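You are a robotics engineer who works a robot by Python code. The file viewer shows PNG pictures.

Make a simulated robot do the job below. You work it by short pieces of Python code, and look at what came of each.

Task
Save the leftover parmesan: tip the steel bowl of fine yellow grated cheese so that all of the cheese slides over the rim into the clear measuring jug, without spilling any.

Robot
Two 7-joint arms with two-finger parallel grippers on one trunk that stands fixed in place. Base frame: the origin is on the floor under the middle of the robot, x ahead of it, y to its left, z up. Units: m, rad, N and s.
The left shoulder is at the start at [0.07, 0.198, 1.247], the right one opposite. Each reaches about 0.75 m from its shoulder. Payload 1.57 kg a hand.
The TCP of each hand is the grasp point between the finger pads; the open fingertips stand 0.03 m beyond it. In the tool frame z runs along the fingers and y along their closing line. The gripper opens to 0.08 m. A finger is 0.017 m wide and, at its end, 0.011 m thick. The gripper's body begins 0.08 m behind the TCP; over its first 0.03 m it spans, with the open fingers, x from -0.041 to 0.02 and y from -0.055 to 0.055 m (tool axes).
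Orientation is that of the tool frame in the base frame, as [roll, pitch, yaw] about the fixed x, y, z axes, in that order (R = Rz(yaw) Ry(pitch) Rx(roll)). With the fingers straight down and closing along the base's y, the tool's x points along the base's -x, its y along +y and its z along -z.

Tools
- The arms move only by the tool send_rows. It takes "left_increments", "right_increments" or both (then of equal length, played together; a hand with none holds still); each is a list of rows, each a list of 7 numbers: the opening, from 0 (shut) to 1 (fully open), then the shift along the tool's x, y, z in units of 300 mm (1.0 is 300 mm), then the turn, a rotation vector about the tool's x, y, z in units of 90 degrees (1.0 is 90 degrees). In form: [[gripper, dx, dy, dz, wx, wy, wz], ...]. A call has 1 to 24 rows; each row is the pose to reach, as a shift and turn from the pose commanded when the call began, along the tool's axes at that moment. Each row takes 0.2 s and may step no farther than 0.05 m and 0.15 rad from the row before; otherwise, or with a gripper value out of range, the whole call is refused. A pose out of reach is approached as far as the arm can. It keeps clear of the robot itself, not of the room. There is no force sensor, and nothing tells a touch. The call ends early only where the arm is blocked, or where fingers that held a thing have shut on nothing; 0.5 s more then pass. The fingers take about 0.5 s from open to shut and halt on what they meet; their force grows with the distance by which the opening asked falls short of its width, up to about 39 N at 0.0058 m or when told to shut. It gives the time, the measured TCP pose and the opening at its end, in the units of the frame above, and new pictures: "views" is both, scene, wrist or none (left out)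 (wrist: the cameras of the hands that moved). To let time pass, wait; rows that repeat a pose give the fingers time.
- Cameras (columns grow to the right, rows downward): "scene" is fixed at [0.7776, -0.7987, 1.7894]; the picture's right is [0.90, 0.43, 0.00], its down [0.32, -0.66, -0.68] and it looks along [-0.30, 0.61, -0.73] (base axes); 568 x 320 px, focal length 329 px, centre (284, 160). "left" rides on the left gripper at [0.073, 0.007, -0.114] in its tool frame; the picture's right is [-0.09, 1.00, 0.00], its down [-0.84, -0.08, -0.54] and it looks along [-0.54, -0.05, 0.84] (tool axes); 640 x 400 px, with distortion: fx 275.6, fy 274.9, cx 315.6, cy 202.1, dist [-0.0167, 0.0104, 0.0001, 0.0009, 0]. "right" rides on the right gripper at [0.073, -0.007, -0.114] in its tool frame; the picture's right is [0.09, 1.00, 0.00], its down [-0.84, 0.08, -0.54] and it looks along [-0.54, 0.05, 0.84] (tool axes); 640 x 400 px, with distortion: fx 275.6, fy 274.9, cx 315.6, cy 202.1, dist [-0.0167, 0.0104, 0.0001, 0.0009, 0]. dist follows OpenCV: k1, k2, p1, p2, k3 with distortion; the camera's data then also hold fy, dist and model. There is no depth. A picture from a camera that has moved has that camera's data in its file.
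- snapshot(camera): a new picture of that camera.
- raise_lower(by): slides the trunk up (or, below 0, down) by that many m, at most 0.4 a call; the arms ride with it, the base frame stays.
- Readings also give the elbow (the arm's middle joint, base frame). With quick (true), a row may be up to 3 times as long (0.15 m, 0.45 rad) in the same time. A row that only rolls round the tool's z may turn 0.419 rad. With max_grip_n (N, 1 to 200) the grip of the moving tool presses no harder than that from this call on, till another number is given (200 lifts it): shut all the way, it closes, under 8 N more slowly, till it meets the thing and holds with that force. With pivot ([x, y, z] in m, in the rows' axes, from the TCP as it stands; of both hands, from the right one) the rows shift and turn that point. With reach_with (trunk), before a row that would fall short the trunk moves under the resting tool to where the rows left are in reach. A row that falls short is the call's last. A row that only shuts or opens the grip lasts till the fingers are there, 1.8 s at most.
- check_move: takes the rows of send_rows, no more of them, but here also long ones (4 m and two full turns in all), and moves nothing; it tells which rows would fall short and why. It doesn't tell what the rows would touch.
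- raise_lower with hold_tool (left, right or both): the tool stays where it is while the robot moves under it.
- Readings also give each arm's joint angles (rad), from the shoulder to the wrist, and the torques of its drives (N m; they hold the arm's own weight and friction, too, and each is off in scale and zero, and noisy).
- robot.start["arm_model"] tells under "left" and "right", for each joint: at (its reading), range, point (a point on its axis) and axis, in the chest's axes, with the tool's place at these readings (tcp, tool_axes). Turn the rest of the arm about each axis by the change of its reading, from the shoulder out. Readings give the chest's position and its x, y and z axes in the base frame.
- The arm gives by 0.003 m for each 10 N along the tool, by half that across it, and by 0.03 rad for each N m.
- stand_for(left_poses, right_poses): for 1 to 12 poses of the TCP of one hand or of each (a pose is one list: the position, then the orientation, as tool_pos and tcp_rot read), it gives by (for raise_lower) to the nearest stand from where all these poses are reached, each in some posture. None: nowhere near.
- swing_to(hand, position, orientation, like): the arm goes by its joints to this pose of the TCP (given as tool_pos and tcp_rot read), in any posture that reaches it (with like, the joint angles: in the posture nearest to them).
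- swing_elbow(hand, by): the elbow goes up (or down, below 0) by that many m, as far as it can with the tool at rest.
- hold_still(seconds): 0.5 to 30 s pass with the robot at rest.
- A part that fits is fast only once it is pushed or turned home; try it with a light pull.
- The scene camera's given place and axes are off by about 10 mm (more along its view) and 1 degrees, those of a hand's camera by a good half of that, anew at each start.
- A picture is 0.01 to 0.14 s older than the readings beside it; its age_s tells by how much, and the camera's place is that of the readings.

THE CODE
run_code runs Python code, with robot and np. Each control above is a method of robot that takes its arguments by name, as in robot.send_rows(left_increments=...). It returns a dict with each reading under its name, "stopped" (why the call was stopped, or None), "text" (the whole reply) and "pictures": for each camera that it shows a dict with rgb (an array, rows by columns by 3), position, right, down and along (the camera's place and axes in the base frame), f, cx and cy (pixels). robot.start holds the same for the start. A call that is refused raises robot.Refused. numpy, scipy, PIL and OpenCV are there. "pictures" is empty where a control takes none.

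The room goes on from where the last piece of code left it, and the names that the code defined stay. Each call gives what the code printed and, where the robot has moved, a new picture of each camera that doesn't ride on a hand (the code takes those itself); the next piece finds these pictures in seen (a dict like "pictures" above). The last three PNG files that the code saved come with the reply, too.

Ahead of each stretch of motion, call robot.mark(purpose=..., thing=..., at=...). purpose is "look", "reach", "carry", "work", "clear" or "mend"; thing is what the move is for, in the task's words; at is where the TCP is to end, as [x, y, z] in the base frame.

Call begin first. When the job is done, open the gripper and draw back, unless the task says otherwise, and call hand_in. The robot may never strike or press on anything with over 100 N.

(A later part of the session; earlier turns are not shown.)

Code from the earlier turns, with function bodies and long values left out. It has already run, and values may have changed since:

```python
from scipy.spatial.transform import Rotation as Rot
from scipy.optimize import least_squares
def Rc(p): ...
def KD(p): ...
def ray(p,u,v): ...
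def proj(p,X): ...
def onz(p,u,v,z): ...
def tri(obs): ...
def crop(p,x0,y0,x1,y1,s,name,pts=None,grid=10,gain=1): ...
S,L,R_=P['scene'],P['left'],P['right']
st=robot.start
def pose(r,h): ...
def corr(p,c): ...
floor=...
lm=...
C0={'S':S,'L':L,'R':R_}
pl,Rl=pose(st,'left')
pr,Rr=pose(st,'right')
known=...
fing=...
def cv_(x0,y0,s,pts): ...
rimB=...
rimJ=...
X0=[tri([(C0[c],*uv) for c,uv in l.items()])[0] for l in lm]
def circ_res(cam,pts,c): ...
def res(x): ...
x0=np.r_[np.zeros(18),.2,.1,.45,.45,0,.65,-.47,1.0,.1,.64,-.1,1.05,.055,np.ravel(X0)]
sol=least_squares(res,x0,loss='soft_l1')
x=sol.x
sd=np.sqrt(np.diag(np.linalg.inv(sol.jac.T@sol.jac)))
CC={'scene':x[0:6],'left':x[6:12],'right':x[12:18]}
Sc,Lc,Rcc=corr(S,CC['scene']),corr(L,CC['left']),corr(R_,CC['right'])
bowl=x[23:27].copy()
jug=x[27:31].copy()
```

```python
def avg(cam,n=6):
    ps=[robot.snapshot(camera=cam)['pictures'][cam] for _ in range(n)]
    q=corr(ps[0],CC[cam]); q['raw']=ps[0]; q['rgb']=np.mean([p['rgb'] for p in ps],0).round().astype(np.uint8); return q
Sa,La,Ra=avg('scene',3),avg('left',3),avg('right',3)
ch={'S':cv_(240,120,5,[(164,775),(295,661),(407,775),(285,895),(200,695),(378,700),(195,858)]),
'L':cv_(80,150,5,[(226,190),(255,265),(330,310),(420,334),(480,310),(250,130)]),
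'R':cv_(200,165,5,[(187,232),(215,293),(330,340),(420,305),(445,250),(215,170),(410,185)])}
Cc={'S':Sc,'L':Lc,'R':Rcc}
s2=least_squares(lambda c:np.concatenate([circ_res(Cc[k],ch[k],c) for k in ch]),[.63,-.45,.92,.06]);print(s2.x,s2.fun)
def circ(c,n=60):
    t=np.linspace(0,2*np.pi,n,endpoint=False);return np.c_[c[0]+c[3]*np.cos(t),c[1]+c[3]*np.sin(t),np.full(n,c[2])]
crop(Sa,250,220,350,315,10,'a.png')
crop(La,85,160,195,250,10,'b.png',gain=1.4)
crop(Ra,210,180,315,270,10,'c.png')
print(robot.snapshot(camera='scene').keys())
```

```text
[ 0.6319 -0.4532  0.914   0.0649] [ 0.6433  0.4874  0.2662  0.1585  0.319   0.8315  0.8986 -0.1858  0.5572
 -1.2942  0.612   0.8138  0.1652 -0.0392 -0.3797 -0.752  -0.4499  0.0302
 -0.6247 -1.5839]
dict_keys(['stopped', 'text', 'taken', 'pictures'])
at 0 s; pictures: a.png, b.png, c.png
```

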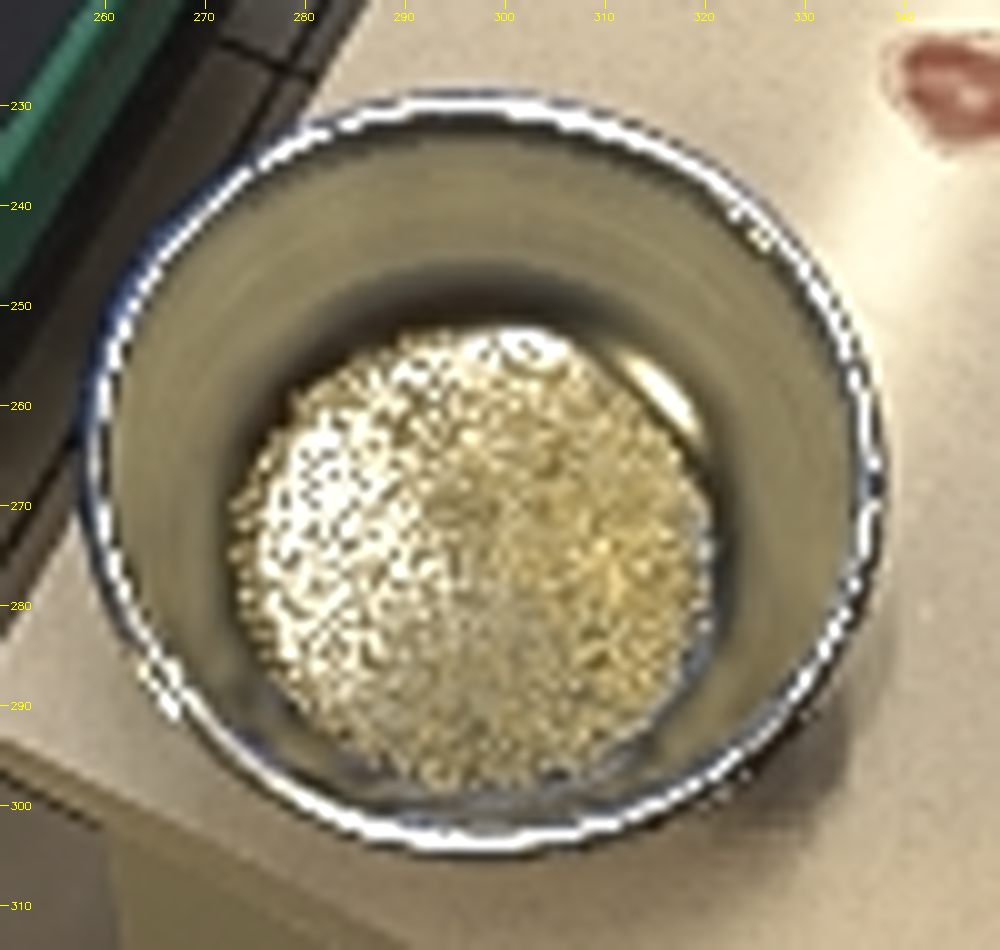

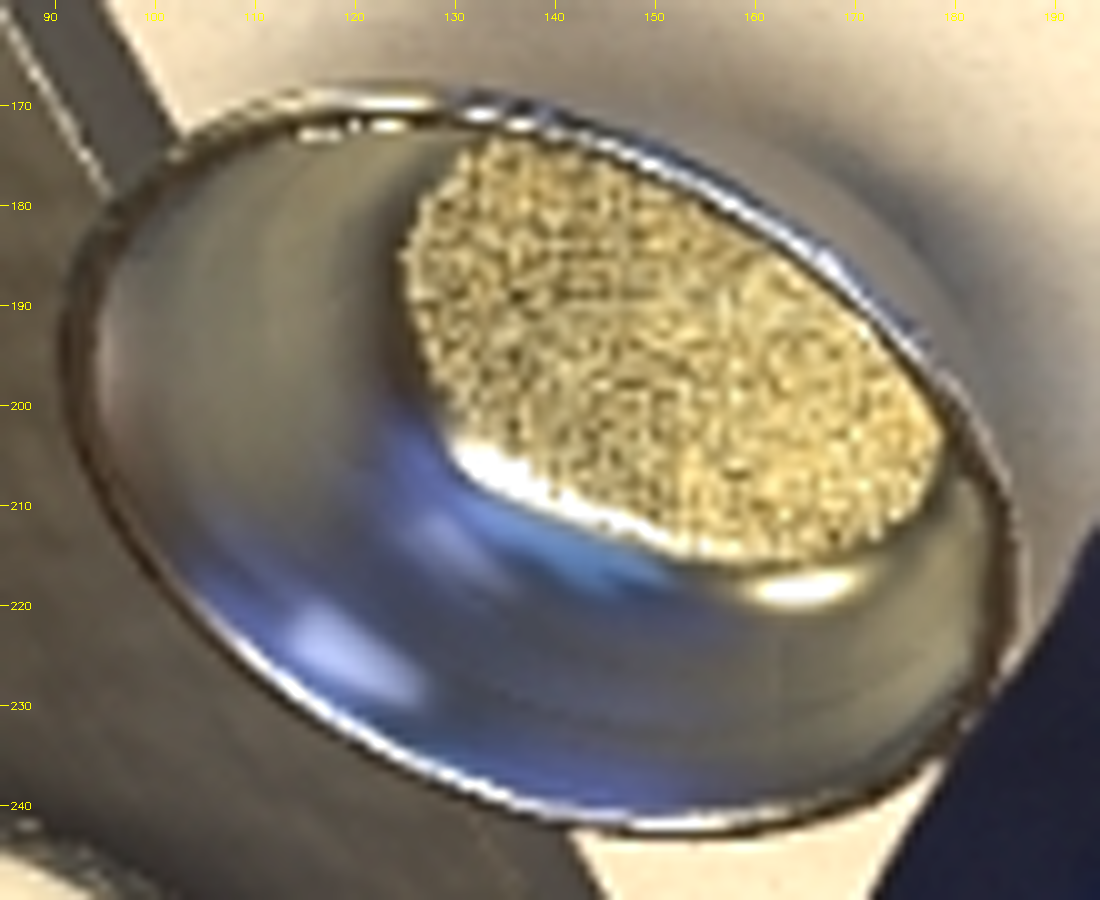

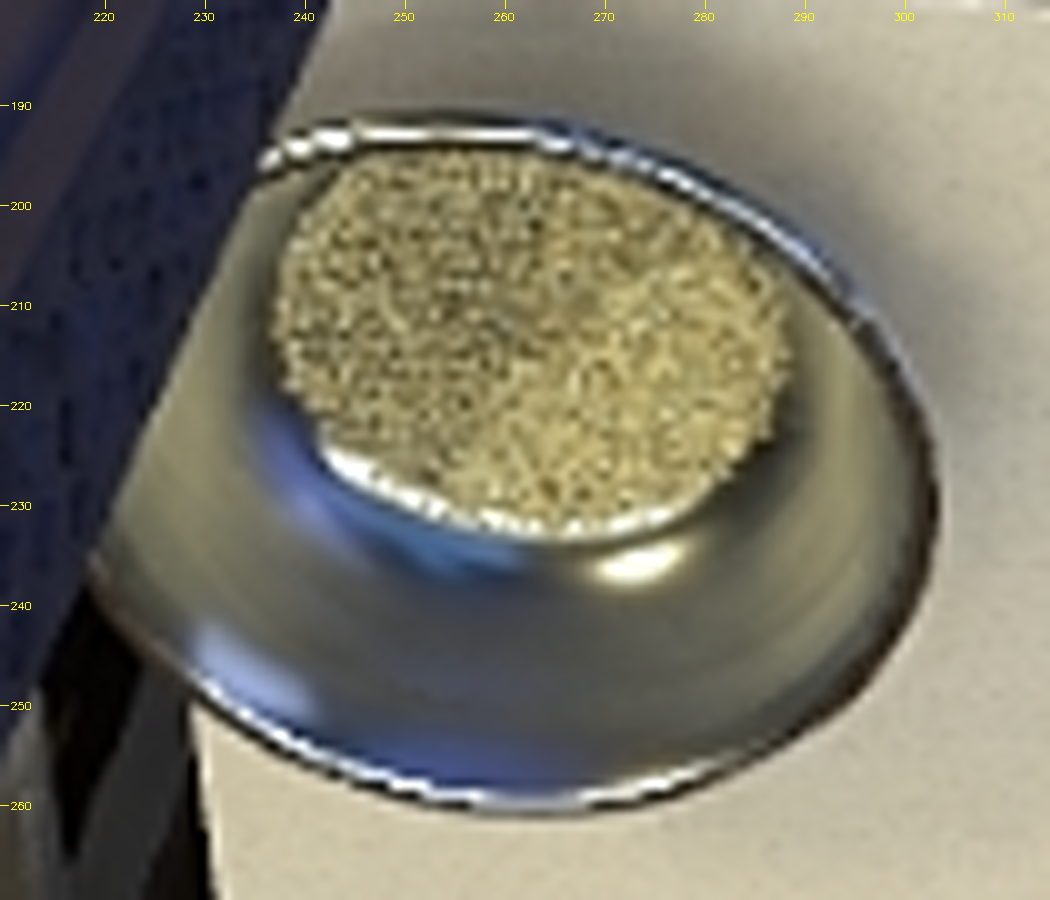

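```python
zs=np.arange(.907,.98,.008);print(zs)
for u,v in cv_(85,160,10,[(640,106),(720,125),(800,162),(880,240),(930,320),(955,375)]):
    print(np.array([np.linalg.norm(onz(Lc,u,v,z)[:2]-bowl[:2]) for z in zs]))
Z=np.array([0,0,1.]);rad=np.radians
def az(a): return np.array([np.cos(rad(a)),np.sin(rad(a)),0])
def grasp_pose(alpha,beta,depth=.010,rr=.1005,c=None):
    c=bowl[:3] if c is None else c
    e=az(alpha);z=-np.cos(rad(beta))*Z-np.sin(rad(beta))*e;xx=np.cross(Z,e)
    return c+e*rr+z*depth,np.c_[xx,np.cross(z,xx),z]
def rows_from(p0,R0,poses,g):
    g=np.broadcast_to(g,len(poses))
    return [[float(gi)]+list(map(float,R0.T@(p-p0)/.3))+list(map(float,Rot.from_matrix(R0.T@R).as_rotvec()/(np.pi/2))) for (p,R),gi in zip(poses,g)]
def pour_pose(G,lipaz,dir_,th,lip,c=None):
    c=bowl[:3] if c is None else c
    Q=Rot.from_rotvec(np.cross(Z,az(dir_))*rad(th)).as_matrix()@Rot.from_rotvec(Z*rad(dir_-lipaz)).as_matrix()
    l0=c+az(lipaz)*.103
    return lip+Q@(G[0]-l0),Q@G[1]
for alpha,off,d in [(156,90,90),(156,90,75),(156,90,60),(156,100,75),(140,90,75),(140,90,90)]:
    G=grasp_pose(alpha,24)
    seq=[(G[0]-G[1][:,2]*.08,G[1]),G,(G[0]+Z*.1,G[1])]
    for th,h in [(0,.09),(30,.06),(60,.03),(90,.005),(110,0),(130,0)]:
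        seq.append(pour_pose(G,alpha-off,d,th,jug[:3]-az(d)*.01+Z*h))
    r=robot.check_move(right_increments=rows_from(pr,Rr,seq,1));print(alpha,off,d,r['text'])
```

```text
[0.907 0.915 0.923 0.931 0.939 0.947 0.955 0.963 0.971 0.979]
[0.0658 0.0704 0.0754 0.0806 0.086  0.0915 0.0972 0.103  0.1089 0.1149]
[0.0652 0.0709 0.0767 0.0826 0.0886 0.0947 0.1008 0.1069 0.1131 0.1193]
[0.0649 0.0711 0.0774 0.0837 0.0901 0.0964 0.1027 0.109  0.1154 0.1217]
[0.0614 0.0676 0.0739 0.0802 0.0865 0.0928 0.0991 0.1055 0.1118 0.1182]
[0.0607 0.0658 0.0712 0.0768 0.0825 0.0884 0.0943 0.1003 0.1064 0.1126]
[0.0632 0.0671 0.0714 0.0761 0.0811 0.0863 0.0917 0.0973 0.103  0.1089]
156 90 90 right hand would fall short: row 6, 7, 8, 9 (row 6: joint 1, 2 at its end (1 is at the shoulder); short by 0.037 m and 0.576 rad; the last pose is in reach with the trunk moved by -0.1 m; with reach_with the robot looks for a place from which the rows are in reach)
156 90 75 right hand would fall short: row 5, 6, 7, 8, 9 (row 5: joint 1, 2 at its end (1 is at the shoulder); short by 0.011 m and 0.244 rad; no clear posture reaches the last pose from here; with reach_with the robot looks for a place from which the rows are in reach)
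156 90 60 right hand would fall short: row 5, 6, 7, 8, 9 (row 5: joint 1, 2 at its end (1 is at the shoulder); short by 0.02 m and 0.454 rad; no clear posture reaches the last pose from here; with reach_with the robot looks for a place from which the rows are in reach)
156 100 75 right hand would fall short: row 5, 6, 7, 8, 9 (row 5: the arm would meet the other arm; short by 0.015 m and 0.262 rad; no clear posture reaches the last pose from here; with reach_with the robot looks for a place from which the rows are in reach)
140 90 75 right hand would fall short: row 5, 6, 7, 8, 9 (row 5: joint 1, 2 at its end (1 is at the shoulder); short by 0.011 m and 0.244 rad; no clear posture reaches the last pose from here; with reach_with the robot looks for a place from which the rows are in reach)
140 90 90 right hand would fall short: row 6, 7, 8, 9 (row 6: joint 1, 2 at its end (1 is at the shoulder); short by 0.037 m and 0.576 rad; the last pose is in reach with the trunk moved by -0.1 m; with reach_with the robot looks for a place from which the rows are in reach)
at 0 s; pictures: scene
```

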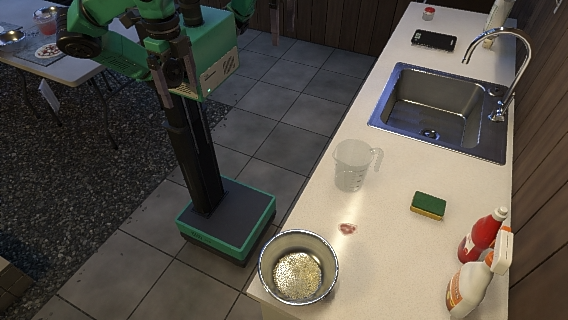

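```python
AM={h:{k:np.array(v,float) for k,v in st['arm_model'][h].items()} for h in('left','right')}
chest=np.array(st['chest position']);chR=np.array(st['chest axes']).T
def rotm(a,t):
    K=np.array([[0,-a[2],a[1]],[a[2],0,-a[0]],[-a[1],a[0],0]]);return np.eye(3)+np.sin(t)*K+(1-np.cos(t))*K@K
for h in AM: AM[h]['axis']/=np.linalg.norm(AM[h]['axis'],axis=1)[:,None]
def fk(q,h='right',dz=0):
    m=AM[h];R=chR.copy();t=chest+[0,0,dz];pts=[];axs=[]
    for i in range(7):
        pts.append(R@m['point'][i]+t);axs.append(R@m['axis'][i])
        Q=rotm(m['axis'][i],q[i]-m['at'][i]);t=t+R@(m['point'][i]-Q@m['point'][i]);R=R@Q
    return R@m['tcp']+t,R@m['tool_axes'].T,np.array(pts),np.array(axs)
def logR(R): return Rot.from_matrix(R).as_rotvec()
def ik(p,R,q,h='right',dz=0,it=40,k=.15):
    lo,hi=AM[h]['range'].T;q=np.array(q,float)
    for n in range(it):
        a,B,pts,axs=fk(q,h,dz);e=np.r_[p-a,.25*logR(R@B.T)]
        J=np.r_[np.cross(axs,a-pts).T,.25*axs.T]
        Ji=J.T@np.linalg.inv(J@J.T+1e-4*np.eye(6))
        g=np.exp(-(q-lo)/.25)-np.exp(-(hi-q)/.25)
        dq=Ji@e+(np.eye(7)-Ji@J)@g*(k if n<it-5 else 0)
        q=np.clip(q+dq*min(1,.3/max(abs(dq).max(),1e-9)),lo,hi)
    a,B,pts,_=fk(q,h,dz)
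    return q,np.linalg.norm(np.r_[p-a,.25*logR(R@B.T)]),np.minimum(q-lo,hi-q).min()
q0=np.array(st['right_joint angles']);print(fk(q0)[:3])
def grasp_pose(alpha,beta,depth=.010,rr=.1005,c=None,sgn=1,lean=0):
    c=bowl[:3] if c is None else c
    e=az(alpha);z=-np.cos(rad(beta))*Z-np.sin(rad(beta))*e;xx=sgn*np.cross(Z,e)
    R=np.c_[xx,np.cross(z,xx),z]@rotm([0,1,0],rad(lean))
    return c+e*rr+R[:,2]*depth,R
def interp(A,B,n):
    w=logR(A[1].T@B[1]);return [(A[0]+(B[0]-A[0])*s,A[1]@Rot.from_rotvec(w*s).as_matrix()) for s in np.arange(1,n+1)/n]
def plan(alpha,off,d,sgn,beta=24):
    G=grasp_pose(alpha,beta,sgn=sgn)
    seq=[(G[0]-G[1][:,2]*.08,G[1]),G,(G[0]+Z*.1,G[1])]
    for th,h in [(0,.09),(30,.06),(60,.03),(90,.005),(110,0),(130,0)]:
        seq.append(pour_pose(G,alpha-off,d,th,jug[:3]-az(d)*.01+Z*h))
    return seq
def track(seq,dz=0,q=None,h='right'):
    q=q0 if q is None else q;A=fk(q,h,dz)[:2];out=[]
    for B in seq:
        for X in interp(A,B,3): q,e,m=ik(*X,q,h,dz,it=14,k=.4)
        out.append((q,e,m));A=B
    return out
import time;t=time.time()
for dz in (0,-.12,-.24):
  for alpha,off,d,sgn in [(156,90,90,1),(170,90,110,1),(180,90,130,1),(190,90,150,1),(200,90,180,1),(180,75,110,1),(180,75,130,1),(180,60,120,1),(180,60,150,1),(170,-90,-90,1),(170,-90,-90,-1),(170,-90,-60,1),(190,-90,-30,1),(190,-110,-60,1)]:
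    o=track(plan(alpha,off,d,sgn),dz);print(dz,alpha,off,d,sgn,'err',np.round([a[1]*1000 for a in o]),'m',np.round([a[2] for a in o],2))
print(time.time()-t)
```

```text
(array([ 0.2866, -0.3517,  1.3655]), array([[-1.    ,  0.0001,  0.0006],
       [ 0.0001,  1.    ,  0.001 ],
       [-0.0006,  0.001 , -1.    ]]), array([[ 0.0698, -0.1334,  1.2463],
       [ 0.0698, -0.1983,  1.2463],
       [ 0.0504, -0.2488,  1.298 ],
       [ 0.0281, -0.3612,  1.4331],
       [ 0.102 , -0.353 ,  1.4928],
       [ 0.2865, -0.352 ,  1.5755],
       [ 0.2865, -0.3519,  1.5205]]))
0 156 90 90 1 err [  0.   0.   0.   0.  24. 165. 336. 482. 650.] m [0.53 0.2  0.44 0.18 0.   0.   0.   0.   0.  ]
0 170 90 110 1 err [  0.   0.   0.   0.   0.  58. 198. 310. 523.] m [0.65 0.24 0.51 0.14 0.06 0.   0.   0.   0.  ]
0 180 90 130 1 err [  0.   0.   0.  42.   0.   0.  72. 173. 217.] m [0.67 0.21 0.5  0.   0.07 0.04 0.   0.   0.  ]
0 190 90 150 1 err [ 0.  0.  0. 47.  0.  0.  0.  0.  0.] m [0.67 0.81 0.61 0.48 0.89 0.76 0.68 0.81 0.72]
0 200 90 180 1 err [  0.   0.   0. 142.  60.   0.   0.   0.   0.] m [0.56 0.75 0.57 0.27 0.11 0.32 0.99 0.69 0.33]
0 180 75 110 1 err [  0.   0.   0.   0.   9. 106. 242. 352. 578.] m [0.67 0.21 0.5  0.1  0.   0.   0.   0.   0.  ]
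0 180 75 130 1 err [  0.   0.   0.   2.   0.   9. 135. 210. 252.] m [0.67 0.21 0.5  0.   0.06 0.   0.   0.   0.  ]
0 180 60 120 1 err [  0.   0.   0.   0.  27. 122. 250. 299. 312.] m [0.67 0.21 0.5  0.   0.   0.   0.   0.   0.  ]
0 180 60 150 1 err [  0.   0.   0.  85.   0.   0. 129. 236. 294.] m [0.67 0.21 0.5  0.   0.04 0.02 0.   0.   0.  ]
0 170 -90 -90 1 err [  0.   0.   0. 173.  41.   0. 271. 408. 461.] m [0.65 0.24 0.51 0.   0.   0.11 0.   0.   0.  ]
0 170 -90 -90 -1 err [  0.   0.   0. 173.  48.   0. 271. 407. 461.] m [0.66 0.24 0.51 0.   0.   0.13 0.   0.   0.  ]
0 170 -90 -60 1 err [  0.   0.   0.  11.   0.  39. 221. 325. 425.] m [0.65 0.24 0.51 0.   0.09 0.   0.   0.   0.  ]
0 190 -90 -30 1 err [  0.   0.   0.   0.   0.  60. 120. 144. 150.] m [0.67 0.81 0.61 0.49 0.37 0.   0.   0.   0.  ]
0 190 -110 -60 1 err [ 0.  0.  0.  0.  0.  0.  0. 22. 49.] m [0.67 0.81 0.61 0.41 0.7  0.67 0.33 0.01 0.  ]
-0.12 156 90 90 1 err [  0.   0.   0.   0.  51. 168. 308. 452. 621.] m [0.51 0.46 0.42 0.13 0.   0.   0.   0.   0.  ]
-0.12 170 90 110 1 err [  0.   0.   0.   0.   0.  62. 150. 211. 237.] m [0.61 0.53 0.49 0.06 0.   0.   0.   0.   0.  ]
-0.12 180 90 130 1 err [  0.   0.   0. 153.   0.   0.  13.  55. 118.] m [0.64 0.52 0.5  0.   0.01 0.06 0.   0.   0.  ]
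-0.12 190 90 150 1 err [  0.   0.   0. 186. 310. 349. 464. 570. 676.] m [0.62 0.44 0.48 0.   0.   0.   0.   0.   0.  ]
-0.12 200 90 180 1 err [  0.   0.   0. 308. 206. 355. 495. 611. 664.] m [0.56 0.29 0.37 0.   0.   0.   0.   0.   0.  ]
-0.12 180 75 110 1 err [  0.   0.   0.   0.  23.  89. 169. 220. 215.] m [0.64 0.52 0.5  0.03 0.   0.   0.   0.   0.  ]
-0.12 180 75 130 1 err [  0.   0.   0.  59.   0.   0.  34.  92. 144.] m [0.64 0.52 0.5  0.   0.03 0.03 0.   0.   0.  ]
-0.12 180 60 120 1 err [  0.   0.   0.  36.  35.  78. 156. 183. 209.] m [0.64 0.52 0.5  0.   0.   0.   0.   0.   0.  ]
-0.12 180 60 150 1 err [  0.   0.   0. 176.   0.   0.   0.  54. 147.] m [0.64 0.52 0.5  0.   0.03 0.12 0.03 0.   0.  ]
-0.12 170 -90 -90 1 err [  0.   0.   0. 195.  69.   0.  94. 362. 435.] m [0.61 0.53 0.49 0.   0.   0.18 0.   0.   0.  ]
-0.12 170 -90 -90 -1 err [  0.   0.   0. 195.  72.   0.  94. 361. 435.] m [0.54 0.53 0.48 0.   0.   0.16 0.   0.   0.  ]
-0.12 170 -90 -60 1 err [  0.   0.   0.  32.   0.   0. 149. 261. 375.] m [0.61 0.53 0.49 0.   0.03 0.   0.   0.   0.  ]
-0.12 190 -90 -30 1 err [  0.   0.   0.   0.  42. 254. 301. 343. 422.] m [0.62 0.44 0.48 0.13 0.   0.   0.   0.   0.  ]
-0.12 190 -110 -60 1 err [  0.   0.   0.  89.  38.   3.  96. 200. 328.] m [0.62 0.44 0.48 0.   0.   0.   0.   0.   0.  ]
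-0.24 156 90 90 1 err [  0.   0.   0.  41. 137. 218. 302. 374. 490.] m [0.37 0.41 0.25 0.   0.   0.   0.   0.   0.  ]
-0.24 170 90 110 1 err [  0.   0.   0. 107. 101. 117. 163. 180. 172.] m [0.43 0.47 0.29 0.   0.   0.   0.   0.   0.  ]
-0.24 180 90 130 1 err [  0.   0.   0. 151. 350. 363. 444. 500. 587.] m [0.45 0.48 0.28 0.   0.   0.   0.   0.   0.  ]
-0.24 190 90 150 1 err [  0.   0.   0. 249. 342. 351. 428. 463. 548.] m [0.42 0.46 0.2  0.04 0.   0.   0.   0.   0.  ]
-0.24 200 90 180 1 err [  0.   0.  14. 359. 315. 360. 398. 438. 575.] m [0.31 0.35 0.06 0.   0.   0.   0.   0.   0.  ]
-0.24 180 75 110 1 err [  0.   0.   0. 109. 104. 125. 163. 165. 162.] m [0.45 0.48 0.28 0.   0.   0.   0.   0.   0.  ]
-0.24 180 75 130 1 err [  0.   0.   0. 300. 418. 498. 588. 645. 694.] m [0.45 0.48 0.28 0.   0.   0.   0.   0.   0.  ]
-0.24 180 60 120 1 err [  0.   0.   0. 139. 105.  98. 118. 127. 139.] m [0.45 0.48 0.28 0.   0.   0.   0.   0.   0.  ]
-0.24 180 60 150 1 err [  0.   0.   0. 183.  74.   0.   0.   0.   0.] m [0.45 0.48 0.28 0.   0.   0.1  0.13 0.08 0.01]
-0.24 170 -90 -90 1 err [  0.   0.   0. 257. 156.   0.   0. 231. 707.] m [0.43 0.47 0.29 0.   0.   0.04 0.05 0.   0.  ]
-0.24 170 -90 -90 -1 err [  0.   0.   0. 257. 156.   0.   0. 231. 716.] m [0.39 0.47 0.29 0.   0.   0.03 0.05 0.   0.  ]
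-0.24 170 -90 -60 1 err [  0.   0.   0. 112.  96.  80.  91. 189. 346.] m [0.43 0.47 0.29 0.   0.   0.   0.   0.   0.  ]
-0.24 190 -90 -30 1 err [  0.   0.   0.  38. 211. 222. 254. 283. 313.] m [0.42 0.46 0.2  0.   0.   0.   0.   0.   0.  ]
-0.24 190 -110 -60 1 err [  0.   0.   0. 155. 148. 103. 145. 184. 228.] m [0.42 0.46 0.2  0.   0.   0.   0.   0.   0.  ]
3.242594003677368
at 0 s; pictures: none, as the robot has not moved
```

```python
def plan(alpha,off,d,sgn=1,beta=24):
    G=grasp_pose(alpha,beta,sgn=sgn);la=alpha-off
    seq=[(G[0]-G[1][:,2]*.08,G[1]),G,(G[0]+Z*.06,G[1])]
    seq.append(pour_pose(G,la,(la+d)/2,5,np.array([.61,-.22,1.11])))
    for th,h in [(15,.06),(30,.045),(60,.025),(90,.005),(110,0),(130,0)]:
        seq.append(pour_pose(G,la,d,th,jug[:3]-az(d)*.01+Z*h))
    return seq
for alpha,off,d in [(190,90,140),(190,90,150),(200,90,150),(200,90,160),(200,100,140),(200,100,150),(200,110,130),(200,110,140),(210,100,150),(180,90,150)]:
    seq=plan(alpha,off,d)
    for dz in (0,.06):
        o=track(seq,dz);print(dz,alpha,off,d,'err',np.round([a[1]*1000 for a in o]),'m',np.round([a[2] for a in o],2))
    print('   ',robot.check_move(right_increments=rows_from(pr,Rr,seq,1))['text'])
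seq=plan(195,90,150)
for (q,e,m),s in zip(track(seq),seq): print(np.round(q,2),fk(q)[2][3],fk(q)[2][5],s[0])
```

```text
0 190 90 140 err [0. 0. 0. 0. 0. 0. 0. 0. 0. 0.] m [0.67 0.81 0.71 0.53 0.67 0.8  0.7  0.61 0.59 0.61]
0.06 190 90 140 err [0. 0. 0. 0. 0. 0. 0. 0. 0. 0.] m [0.83 0.93 0.83 0.64 0.75 0.87 0.75 0.67 0.63 0.59]
    right hand would fall short: row 10 (row 10: the arm would meet the robot's body; short by 0.026 m and 4.381 rad; another posture of the arm reaches the last pose; with reach_with the robot looks for a place from which the rows are in reach)
0 190 90 150 err [0. 0. 0. 0. 4. 0. 0. 0. 0. 0.] m [0.67 0.81 0.71 0.52 0.42 0.9  0.76 0.68 0.81 0.72]
0.06 190 90 150 err [0. 0. 0. 0. 0. 0. 0. 0. 0. 0.] m [0.83 0.93 0.83 0.63 0.38 0.91 0.82 0.82 0.85 0.69]
    right hand would fall short: row 5, 9, 10 (row 5: the arm is stretched; short by 0.008 m and 0.017 rad; another posture of the arm reaches the last pose; with reach_with the robot looks for a place from which the rows are in reach)
0 200 90 150 err [0. 0. 0. 0. 4. 0. 0. 0. 0. 0.] m [0.56 0.75 0.66 0.53 0.42 0.91 0.76 0.68 0.81 0.72]
0.06 200 90 150 err [0. 0. 0. 0. 0. 0. 0. 0. 0. 0.] m [0.73 0.87 0.78 0.63 0.39 0.92 0.82 0.82 0.84 0.68]
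    right hand would fall short: row 5, 6, 9, 10 (row 5: joint 1, 2 at its end (1 is at the shoulder); short by 0.068 m and 0.157 rad; another posture of the arm reaches the last pose; with reach_with the robot looks for a place from which the rows are in reach)
0 200 90 160 err [ 0.  0.  0.  0. 37.  0.  0.  0.  0.  0.] m [0.56 0.75 0.66 0.51 0.2  0.51 0.86 0.76 0.87 0.88]
0.06 200 90 160 err [ 0.  0.  0.  0. 33.  0.  0.  0.  0.  0.] m [0.73 0.87 0.78 0.61 0.23 0.54 0.92 0.9  1.04 0.81]
    right hand would fall short: row 5, 6, 7, 8, 9, 10 (row 5: joint 1, 2 at its end (1 is at the shoulder); short by 0.131 m and 0.332 rad; another posture of the arm reaches the last pose; with reach_with the robot looks for a place from which the rows are in reach)
0 200 100 140 err [0. 0. 0. 0. 0. 0. 0. 0. 0. 0.] m [0.56 0.75 0.66 0.51 0.45 0.81 0.74 0.58 0.53 0.59]
0.06 200 100 140 err [0. 0. 0. 0. 0. 0. 0. 0. 0. 0.] m [0.73 0.87 0.78 0.61 0.58 0.88 0.77 0.63 0.58 0.58]
    right hand would fall short: row 5, 6, 9, 10 (row 5: joint 1, 2 at its end (1 is at the shoulder); short by 0.051 m and 0.122 rad; another posture of the arm reaches the last pose; with reach_with the robot looks for a place from which the rows are in reach)
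0 200 100 150 err [ 0.  0.  0.  0. 32.  0.  0.  0.  0.  0.] m [0.56 0.75 0.66 0.49 0.26 0.55 0.82 0.62 0.7  0.71]
0.06 200 100 150 err [  0.   0.   0.   0.  30. 407. 682. 691. 684. 693.] m [0.73 0.87 0.78 0.59 0.2  0.   0.   0.   0.   0.  ]
    right hand would fall short: row 5, 6, 7, 8, 9, 10 (row 5: joint 1, 2 at its end (1 is at the shoulder); short by 0.111 m and 0.279 rad; another posture of the arm reaches the last pose; with reach_with the robot looks for a place from which the rows are in reach)
0 200 110 130 err [0. 0. 0. 0. 0. 0. 0. 0. 0. 0.] m [0.56 0.75 0.66 0.49 0.6  0.71 0.62 0.3  0.24 0.47]
0.06 200 110 130 err [0. 0. 0. 0. 0. 0. 0. 0. 0. 0.] m [0.73 0.87 0.78 0.6  0.65 0.78 0.64 0.32 0.33 0.48]
    right hand would fall short: row 5, 6, 8, 9, 10 (row 5: joint 1, 2 at its end (1 is at the shoulder); short by 0.034 m and 0.07 rad; another posture of the arm reaches the last pose; with reach_with the robot looks for a place from which the rows are in reach)
0 200 110 140 err [ 0.  0.  0.  0. 26.  0.  0.  0.  0.  0.] m [0.56 0.75 0.66 0.47 0.33 0.57 0.81 0.55 0.45 0.54]
0.06 200 110 140 err [ 0.  0.  0.  0. 24.  0.  0.  0.  0.  0.] m [0.73 0.87 0.78 0.58 0.41 0.62 0.82 0.58 0.5  0.55]
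    right hand would fall short: row 5, 6, 7, 8, 9, 10 (row 5: joint 1, 2 at its end (1 is at the shoulder); short by 0.093 m and 0.244 rad; another posture of the arm reaches the last pose; with reach_with the robot looks for a place from which the rows are in reach)
0 210 100 150 err [  0. 115.  38.   6. 232.  78.   0.   0.  17. 145.] m [0.09 0.   0.   0.   0.   0.   0.12 0.1  0.   0.  ]
0.06 210 100 150 err [  0.   3.   0.   0.  29. 407. 682. 691. 684. 693.] m [0.6  0.35 0.59 0.6  0.21 0.   0.   0.   0.   0.  ]
    right hand would fall short: row 2, 3, 5, 6, 7, 8, 9, 10 (row 2: joint 1, 5 at its end (1 is at the shoulder); short by 0.04 m and 0.0 rad; another posture of the arm reaches the last pose; with reach_with the robot looks for a place from which the rows are in reach)
0 180 90 150 err [  0.   0.   0.   0. 128.  18.   0.   0.  62. 181.] m [0.67 0.21 0.4  0.34 0.   0.   0.13 0.07 0.   0.  ]
0.06 180 90 150 err [0. 0. 0. 0. 0. 0. 0. 0. 0. 0.] m [0.82 0.93 0.83 0.62 0.38 0.91 0.82 0.82 0.85 0.69]
    right hand would fall short: row 5, 6, 9, 10 (row 5: joint 1, 2 at its end (1 is at the shoulder); short by 0.055 m and 0.157 rad; another posture of the arm reaches the last pose; with reach_with the robot looks for a place from which the rows are in reach)
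[ 0.58  1.22 -0.34  1.47  1.35 -1.39 -1.81] [ 0.1432 -0.4299  1.1822] [ 0.4258 -0.508   1.2324] [ 0.5084 -0.4858  1.0406]
[ 0.71  1.08 -0.59  1.26  1.29 -1.22 -1.87] [ 0.1734 -0.411   1.1616] [ 0.4573 -0.4996  1.1594] [ 0.5398 -0.4774  0.9675]
[ 0.87  1.16 -0.68  1.32  1.36 -1.32 -1.82] [ 0.1721 -0.4205  1.1889] [ 0.4573 -0.4996  1.2194] [ 0.5398 -0.4774  1.0275]
[ 1.31  0.95 -0.96  1.3   1.39 -1.48 -1.98] [ 0.2326 -0.3878  1.2195] [ 0.5185 -0.3996  1.301 ] [ 0.5964 -0.3607  1.1099]
[ 1.66  0.25 -1.34  0.45  1.54 -1.28 -2.49] [ 0.3168 -0.235   1.2743] [ 0.6105 -0.2643  1.3124] [ 0.7006 -0.2158  1.1284]
[ 1.6   0.63 -1.47  1.22  1.29 -1.09 -2.1 ] [ 0.2874 -0.3236  1.2559] [ 0.5678 -0.2378  1.3053] [ 0.6936 -0.2117  1.1391]
[ 1.46  0.87 -1.56  1.75  0.45 -0.98 -1.61] [ 0.2508 -0.3715  1.2264] [ 0.4772 -0.1855  1.2561] [ 0.6638 -0.1945  1.1602]
[ 1.16  0.89 -1.56  1.83 -0.45 -1.09 -1.31] [ 0.2335 -0.3755  1.1759] [ 0.4114 -0.1475  1.1586] [ 0.6203 -0.1694  1.1585]
[ 0.95  0.83 -1.5   1.7  -0.99 -1.18 -1.2 ] [ 0.225  -0.3642  1.1389] [ 0.3904 -0.1354  1.0849] [ 0.5893 -0.1515  1.1504]
[ 0.8   0.73 -1.41  1.46 -1.47 -1.28 -1.08] [ 0.2196 -0.3447  1.1075] [ 0.3911 -0.1357  1.012 ] [ 0.5611 -0.1352  1.1353]
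at 0 s; pictures: scene
```

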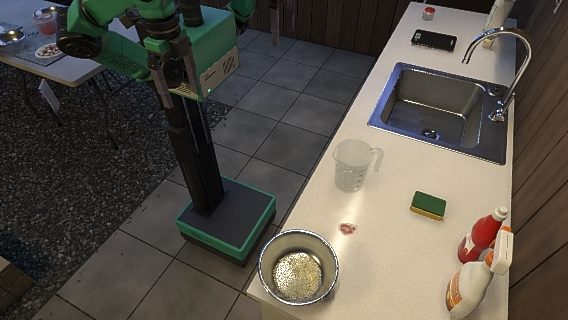

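```python
ALPHA,OFF,D=188,90,138
seq=plan(ALPHA,OFF,D)
G=grasp_pose(ALPHA,24);pre=(G[0]-G[1][:,2]*.085,G[1])
o=track([pre]+seq[1:])
for (q,e,m) in o: print(np.round(q,2),round(e,4),round(m,2),fk(q)[2][3],fk(q)[2][5])
qpre=ik(*pre,o[0][0],it=300,k=.5)[0];print(qpre)
for s in np.linspace(0,1,9):
    p,R,pts,_=fk(q0+(qpre-q0)*s);print(p,R[:,2],pts[3])
def eul(R): return [float(a) for a in Rot.from_matrix(R).as_euler('xyz')]
print(robot.stand_for(right_poses=[list(map(float,p))+eul(R) for p,R in seq])['text'])
```

```text
[ 0.49  1.3  -0.33  1.62  1.34 -1.33 -1.58] 0.0 0.68 [ 0.1281 -0.4368  1.1928] [ 0.4186 -0.4826  1.237 ]
[ 0.63  1.11 -0.57  1.39  1.22 -1.19 -1.64] 0.0 0.82 [ 0.1622 -0.4156  1.1602] [ 0.4528 -0.4778  1.1594]
[ 0.79  1.19 -0.64  1.45  1.3  -1.3  -1.6 ] 0.0 0.71 [ 0.1621 -0.4243  1.1867] [ 0.4528 -0.4778  1.2194]
[ 1.19  1.06 -0.89  1.54  1.33 -1.48 -1.7 ] 0.0 0.53 [ 0.2077 -0.4053  1.2106] [ 0.4901 -0.382   1.301 ]
[ 1.51  0.57 -1.23  1.11  1.29 -1.34 -1.96] 0.0 0.67 [ 0.2938 -0.3121  1.2424] [ 0.5765 -0.2532  1.3137]
[ 1.53  0.72 -1.4   1.46  1.07 -1.22 -1.74] 0.0 0.78 [ 0.275  -0.3434  1.2424] [ 0.5361 -0.2168  1.3053]
[ 1.46  0.82 -1.57  1.83  0.38 -1.27 -1.43] 0.0 0.69 [ 0.2597 -0.3615  1.2249] [ 0.4584 -0.1468  1.2561]
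[ 1.22  0.75 -1.64  1.84 -0.36 -1.46 -1.35] 0.0 0.55 [ 0.2587 -0.3478  1.1749] [ 0.4019 -0.0959  1.1586]
[ 0.93  0.65 -1.49  1.67 -0.91 -1.46 -1.41] 0.0 0.55 [ 0.2432 -0.3284  1.1192] [ 0.3839 -0.0797  1.0849]
[ 0.72  0.56 -1.33  1.42 -1.43 -1.41 -1.35] 0.0 0.6 [ 0.224  -0.3077  1.0808] [ 0.3844 -0.0802  1.012 ]
[ 0.9082  1.4361 -0.8747  1.6245  1.4826 -1.1941 -1.5524]
[ 0.2866 -0.3517  1.3655] [ 0.0006  0.001  -1.    ] [ 0.0281 -0.3612  1.4331]
[ 0.3068 -0.3996  1.3401] [ 0.1032  0.0601 -0.9928] [ 0.0261 -0.3854  1.4084]
[ 0.3274 -0.4423  1.306 ] [ 0.1853  0.0946 -0.9781] [ 0.0283 -0.4062  1.3813]
[ 0.3496 -0.4767  1.2646] [ 0.2466  0.1101 -0.9629] [ 0.0347 -0.4231  1.3531]
[ 0.3742 -0.5005  1.2184] [ 0.29    0.1117 -0.9505] [ 0.0454 -0.4359  1.3245]
[ 0.402  -0.5121  1.1704] [ 0.3209  0.1037 -0.9414] [ 0.0602 -0.4443  1.2967]
[ 0.433  -0.511   1.1237] [ 0.3456  0.0895 -0.9341] [ 0.0786 -0.4483  1.2706]
[ 0.4671 -0.4971  1.0812] [ 0.3709  0.0725 -0.9259] [ 0.1001 -0.4478  1.2471]
[ 0.5032 -0.4707  1.0452] [ 0.4028  0.0566 -0.9135] [ 0.1239 -0.4429  1.2268]
solution.py:74: UserWarning: Gimbal lock detected. Setting third angle to zero since it is not possible to uniquely determine all angles.
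by: 0.0
at 0 s; pictures: scene
```

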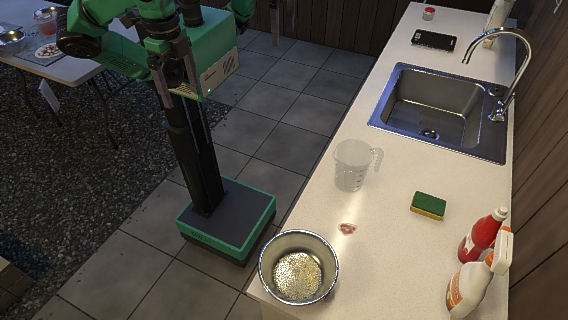

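```python
ql=ik(*pre,[.45,1.15,-.3,1.62,1.2,-1.45,-1.58],k=0)[0];print(ql,fk(ql)[2][3])
robot.mark(purpose='reach',thing='steel bowl of grated cheese',at=[float(a) for a in G[0]])
r=robot.swing_to(hand='right',position=[float(a) for a in pre[0]],orientation=eul(pre[1]),like=[float(a) for a in ql])
print(r['text']);last=r;cmd=pre
W1=avg('right',2);crop(W1,0,0,640,400,2,'a.png',pts=np.r_[proj(W1,circ(bowl,120)),proj(W1,circ(s2.x))],grid=20)
```

```text
[ 0.4274  1.2167 -0.1981  1.6147  1.2613 -1.4069 -1.5967] [ 0.1327 -0.4307  1.1742]
clock: 2.5
left_tool_pos: [0.3907, -0.034, 1.3809]
left_tcp_rot: [-3.14, -0.001, -3.14]
left_gripper_width: 0.0801
left_joint angles: [2.545, -0.047, -1.676, 0.916, 2.48, -2.009, 1.127]
left_joint torques: [8.72, 3.83, 2.83, -4.63, -0.86, -0.08, -0.05]
left_elbow: [0.2127, 0.1587, 1.4517]
right_tool_pos: [0.5039, -0.473, 1.0435]
right_tcp_rot: [-2.722, 0.001, -1.432]
right_gripper_width: 0.0799
right_joint angles: [0.412, 1.227, -0.19, 1.625, 1.269, -1.398, -1.59]
right_joint torques: [6.41, 7.32, 7.03, 2.85, -0.82, 0.29, 0.02]
right_elbow: [0.1331, -0.4318, 1.1761]
trunk travel left (down, up): [-0.82, 0.12]
chest position: [0.0032, -0.0027, 1.246]
chest axes: [[1.0, 0.0, -0.0021], [0.0, 1.0, 0.0018], [0.0021, -0.0018, 1.0]]
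at 2 s; pictures: scene, a.png
```

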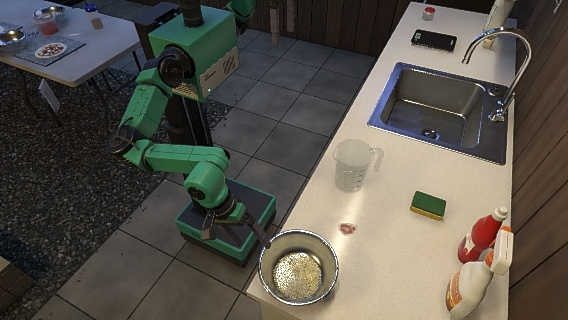

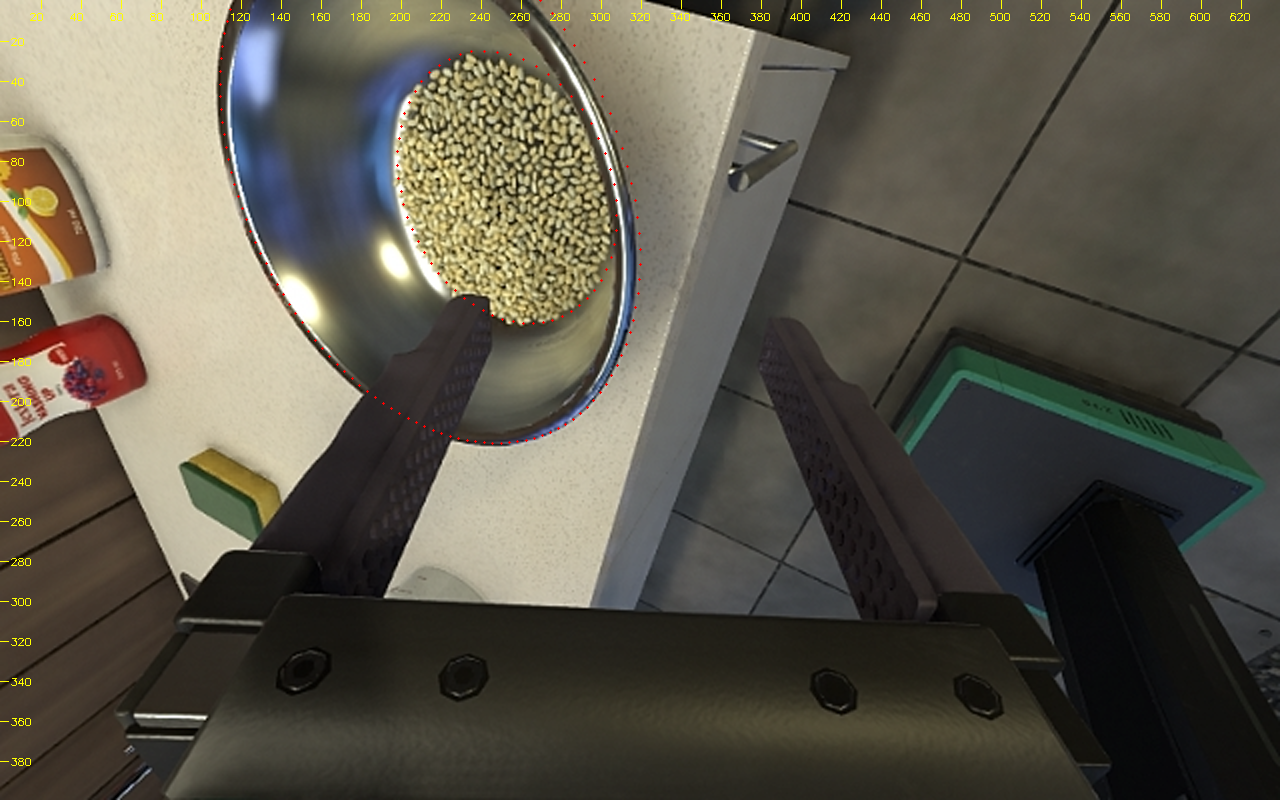

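```python
crop(W1,100,0,330,230,5,'a.png')
L1=avg('left',2);crop(L1,0,60,360,300,3,'b.png',grid=20)
for off,d in [(90,130),(90,138),(90,145),(100,135)]:
    seq=plan(ALPHA,off,d)[1:]
    seq.append(pour_pose(G,ALPHA-off,d,145,jug[:3]))
    print(off,d,robot.check_move(right_increments=rows_from(*cmd,seq,1))['text'])
```

```text
90 130 every row is in reach
90 138 every row is in reach
90 145 every row is in reach
100 135 every row is in reach
at 2 s; pictures: scene, a.png, b.png
```

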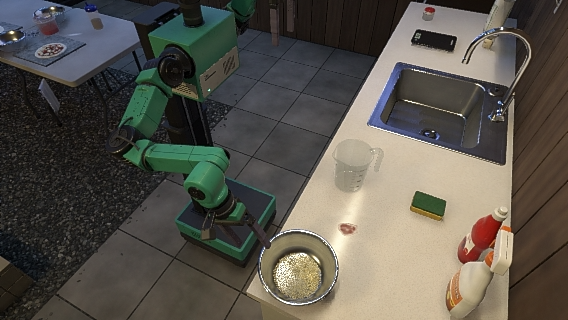

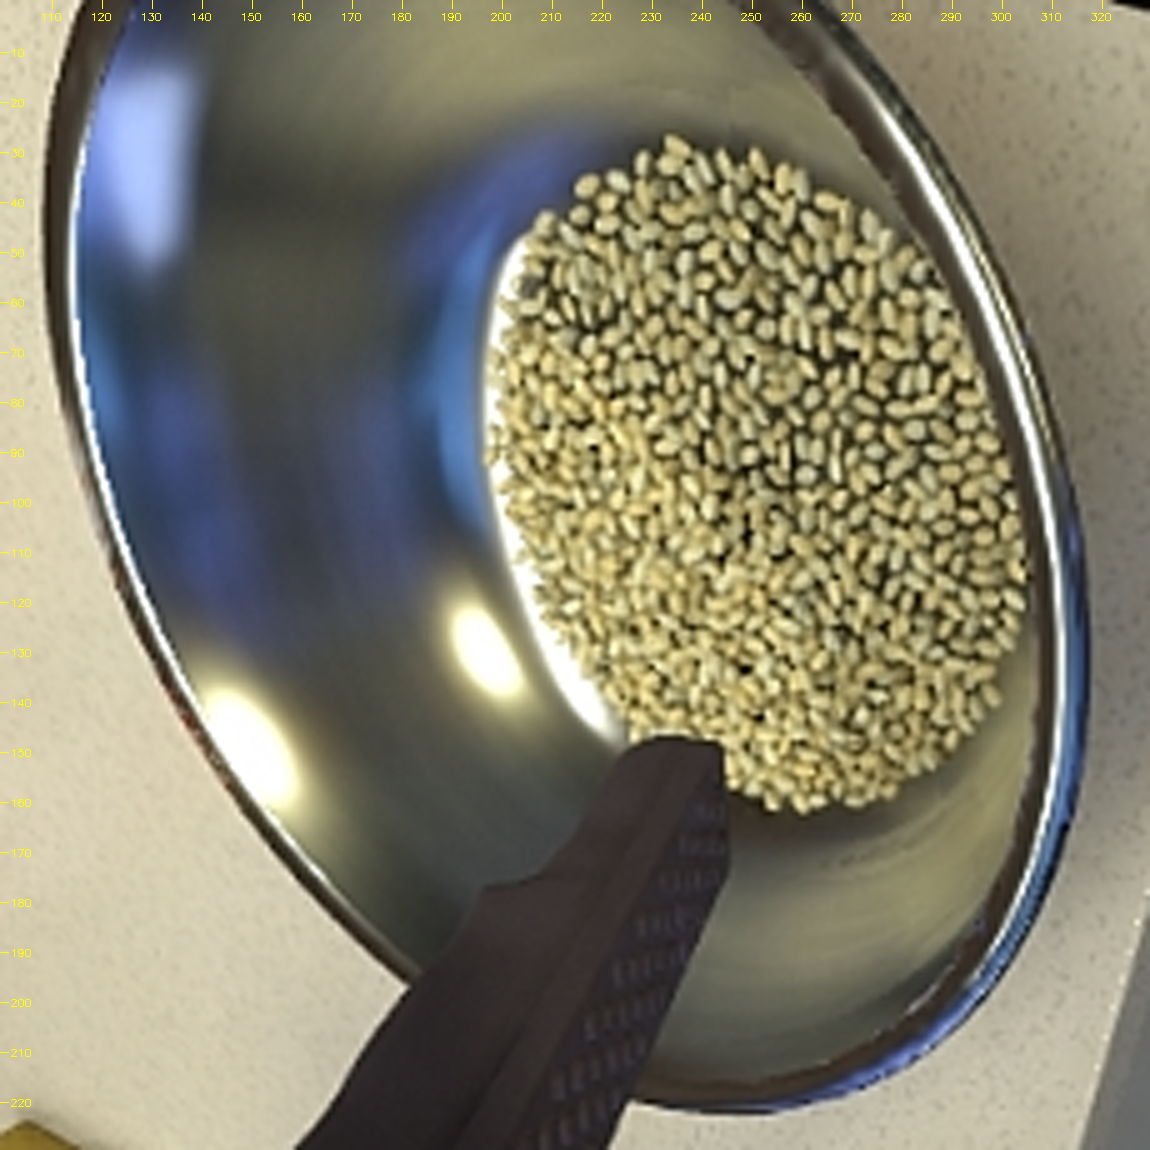

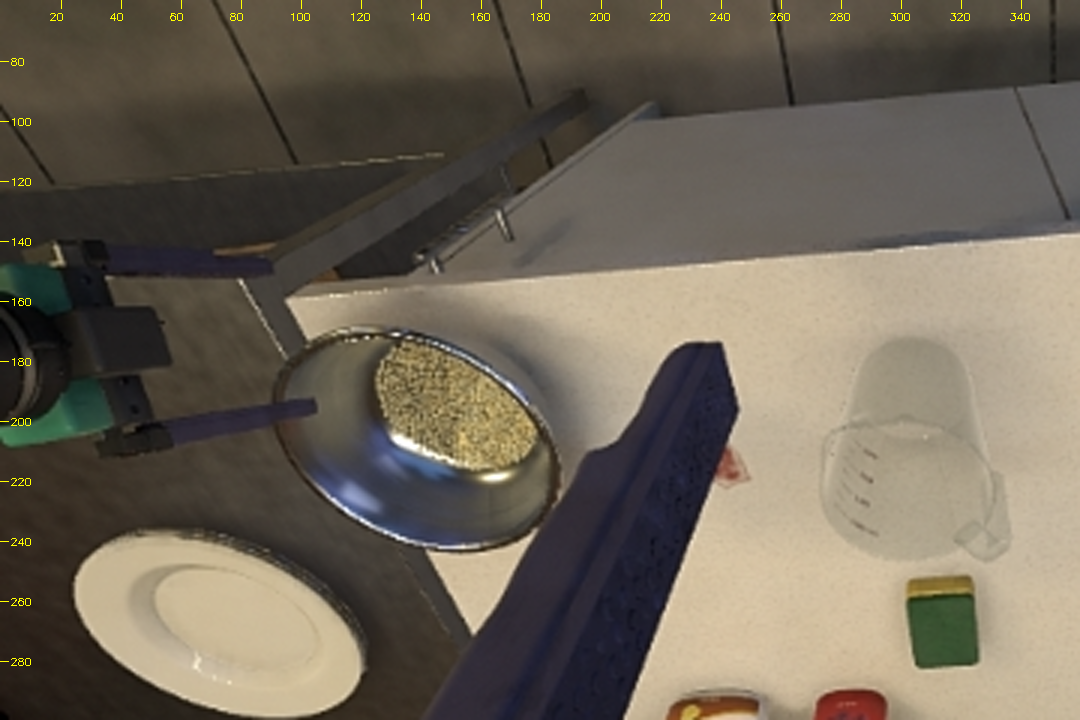

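```python
S1=avg('scene',1)
def torus_res(cam,pts,c,Rm,t,Rb=np.eye(3)):
    # distance ray-to-centre-circle minus tube radius, in px
    a=np.linspace(0,2*np.pi,1440,endpoint=False);C=c+(np.c_[np.cos(a),np.sin(a),0*a]*Rm)@Rb.T-cam['position'];out=[]
    n=Rb[:,2]
    for u,v in pts:
        d=ray(cam,u,v);s=C@d;dist=np.linalg.norm(C-np.outer(s,d),axis=1);i=dist.argmin()
        X=cam['position']+d*((c-cam['position'])@n)/(d@n);sg=np.sign(np.linalg.norm(X-c)-Rm)
        out.append((sg*dist[i]-t)*cam['f']/s[i])
    return np.array(out)
outW=cv_(100,0,5,[(78,5),(42,220),(70,460),(160,690),(280,865),(400,980),(740,1114),(900,1076),(1020,950),(1091,660),(1060,380),(970,150),(860,5)])
innW=cv_(100,0,5,[(1028,650),(995,400),(905,200),(770,15),(985,890),(880,1035),(730,1080)])
gx,gy,ga,gb,gth=x[18:23]
fW=[]
for u,v in [(481.5,129),(621,174),(391,279.5)]:
    X=onz(W1,u,v,0);fW.append((round((X[0]-gx)/ga),round((X[1]-gy)/gb),u,v));print(X,fW[-1])
p1,R1=pose(last,'right')
known2=[('L',p1+R1@[0,.0445,.03],(90.3,148.3),1.),('L',p1+R1@[0,-.0445,.03],(104.7,195),1.)]
def res2(y):
    x=y[:-1];t=y[-1]
    C={k:corr(C0[k],x[6*i:6*i+6]) for i,k in enumerate('SLR')};W=corr(W1['raw'],x[12:18])
    r=list(res(x))
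    r+=list(torus_res(W,outW,x[23:26],x[26]-t,t)/.7)+list(torus_res(W,innW,x[23:26],x[26]-t,-t)/1.5)
    gx,gy,a,b,th=x[18:23]
    for i,j,u,v in fW:
        r+=list((proj(W,[gx+i*a*np.cos(th)-j*b*np.sin(th),gy+i*a*np.sin(th)+j*b*np.cos(th),0])[0]-[u,v])/1.)
    r+=list((proj(W,x[34:37])[0]-[377,14])/1.5)
    for c,Xk,uv,s in known2: r+=list((proj(C[c],Xk)[0]-uv)/s)
    return np.array(r)
so=least_squares(res2,np.r_[x,.003],loss='soft_l1',diff_step=None,max_nfev=30);y=so.x
print(y[:18].reshape(3,6),'\nbowl',y[23:27],'t',y[-1],'jug',y[27:31],'counter',y[33],y[36]);print(np.round(res2(y)[-32:],1))
```

```text
[ 0.2509 -0.2974  0.    ] (0, -1, 481.5, 129)
[-0.1963 -0.2975  0.    ] (-1, -1, 621, 174)
[0.2589 0.5929 0.    ] (0, 1, 391, 279.5)
[[-0.0058  0.007   0.0002 -0.0017 -0.01    0.003 ]
 [ 0.0034 -0.0026 -0.0086 -0.0033  0.0141  0.0004]
 [ 0.0001  0.005  -0.0033 -0.0079  0.0031  0.0148]] 
bowl [ 0.6326 -0.4525  0.9789  0.1042] t 0.004326721902391273 jug [ 0.6516 -0.0761  1.0531  0.0594] counter 0.9102584806935465 0.9100982183552808
[-1.4 -1.2 -0.   0.6  0.5 -0.  -0.2  1.  -0.9 -2.7  0.2  2.6  1.  -1.5
 -0.1  0.   0.7 -1.2  0.8  1.2  0.4 -0.8  0.4 -0.3  0.5  0.7  0.8 -0.2
 -2.9  1.1 -2.7 -0.9]
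at 2 s; pictures: none, as the robot has not moved
```

```python
CC={'scene':y[0:6],'left':y[6:12],'right':y[12:18]};bowl=y[23:27].copy();jug=y[27:31].copy();bowl[2]-=.0005;jug[2]-=.001
def smooth(A,B,n):
    w=logR(A[1].T@B[1]);ss=(1-np.cos(np.pi*np.arange(1,n+1)/n))/2
    return [(A[0]+(B[0]-A[0])*s,A[1]@Rot.from_rotvec(w*s).as_matrix()) for s in ss]
def go(poses,g,**kw):
    global cmd,last
    r=robot.send_rows(right_increments=rows_from(*cmd,poses,g),**kw);last=r;cmd=poses[-1]
    p,R=pose(r,'right')
    print('stopped',r['stopped'],'t',r['clock'],'err',p-cmd[0],np.degrees(logR(R@cmd[1].T)),'w',r['right_gripper_width'],'q',r['right_joint angles'],'tau',r['right_joint torques'],'chest',r['chest position'])
    return r
G=grasp_pose(ALPHA,27,depth=.008,rr=.0995)
robot.mark(purpose='reach',thing='steel bowl of grated cheese',at=[float(a) for a in G[0]])
go(smooth(cmd,G,6),np.linspace(.85,.45,6))
W2=avg('right',1);crop(W2,0,0,640,400,2,'a.png',pts=proj(W2,circ(bowl,120)),grid=20)
L2=avg('left',1);crop(L2,40,120,220,260,6,'b.png',gain=1.5)
```

```text
stopped None t 4.7 err [ 0.0001 -0.0011 -0.0008] [-0.1107 -0.036   0.0098] w 0.0363 q [0.456, 1.056, -0.319, 1.454, 1.129, -1.218, -1.663] tau [7.35, 6.69, 6.23, 3.7, -0.73, 0.26, -0.02] chest [0.0036, -0.0025, 1.246]
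at 5 s; pictures: scene, a.png, b.png
```

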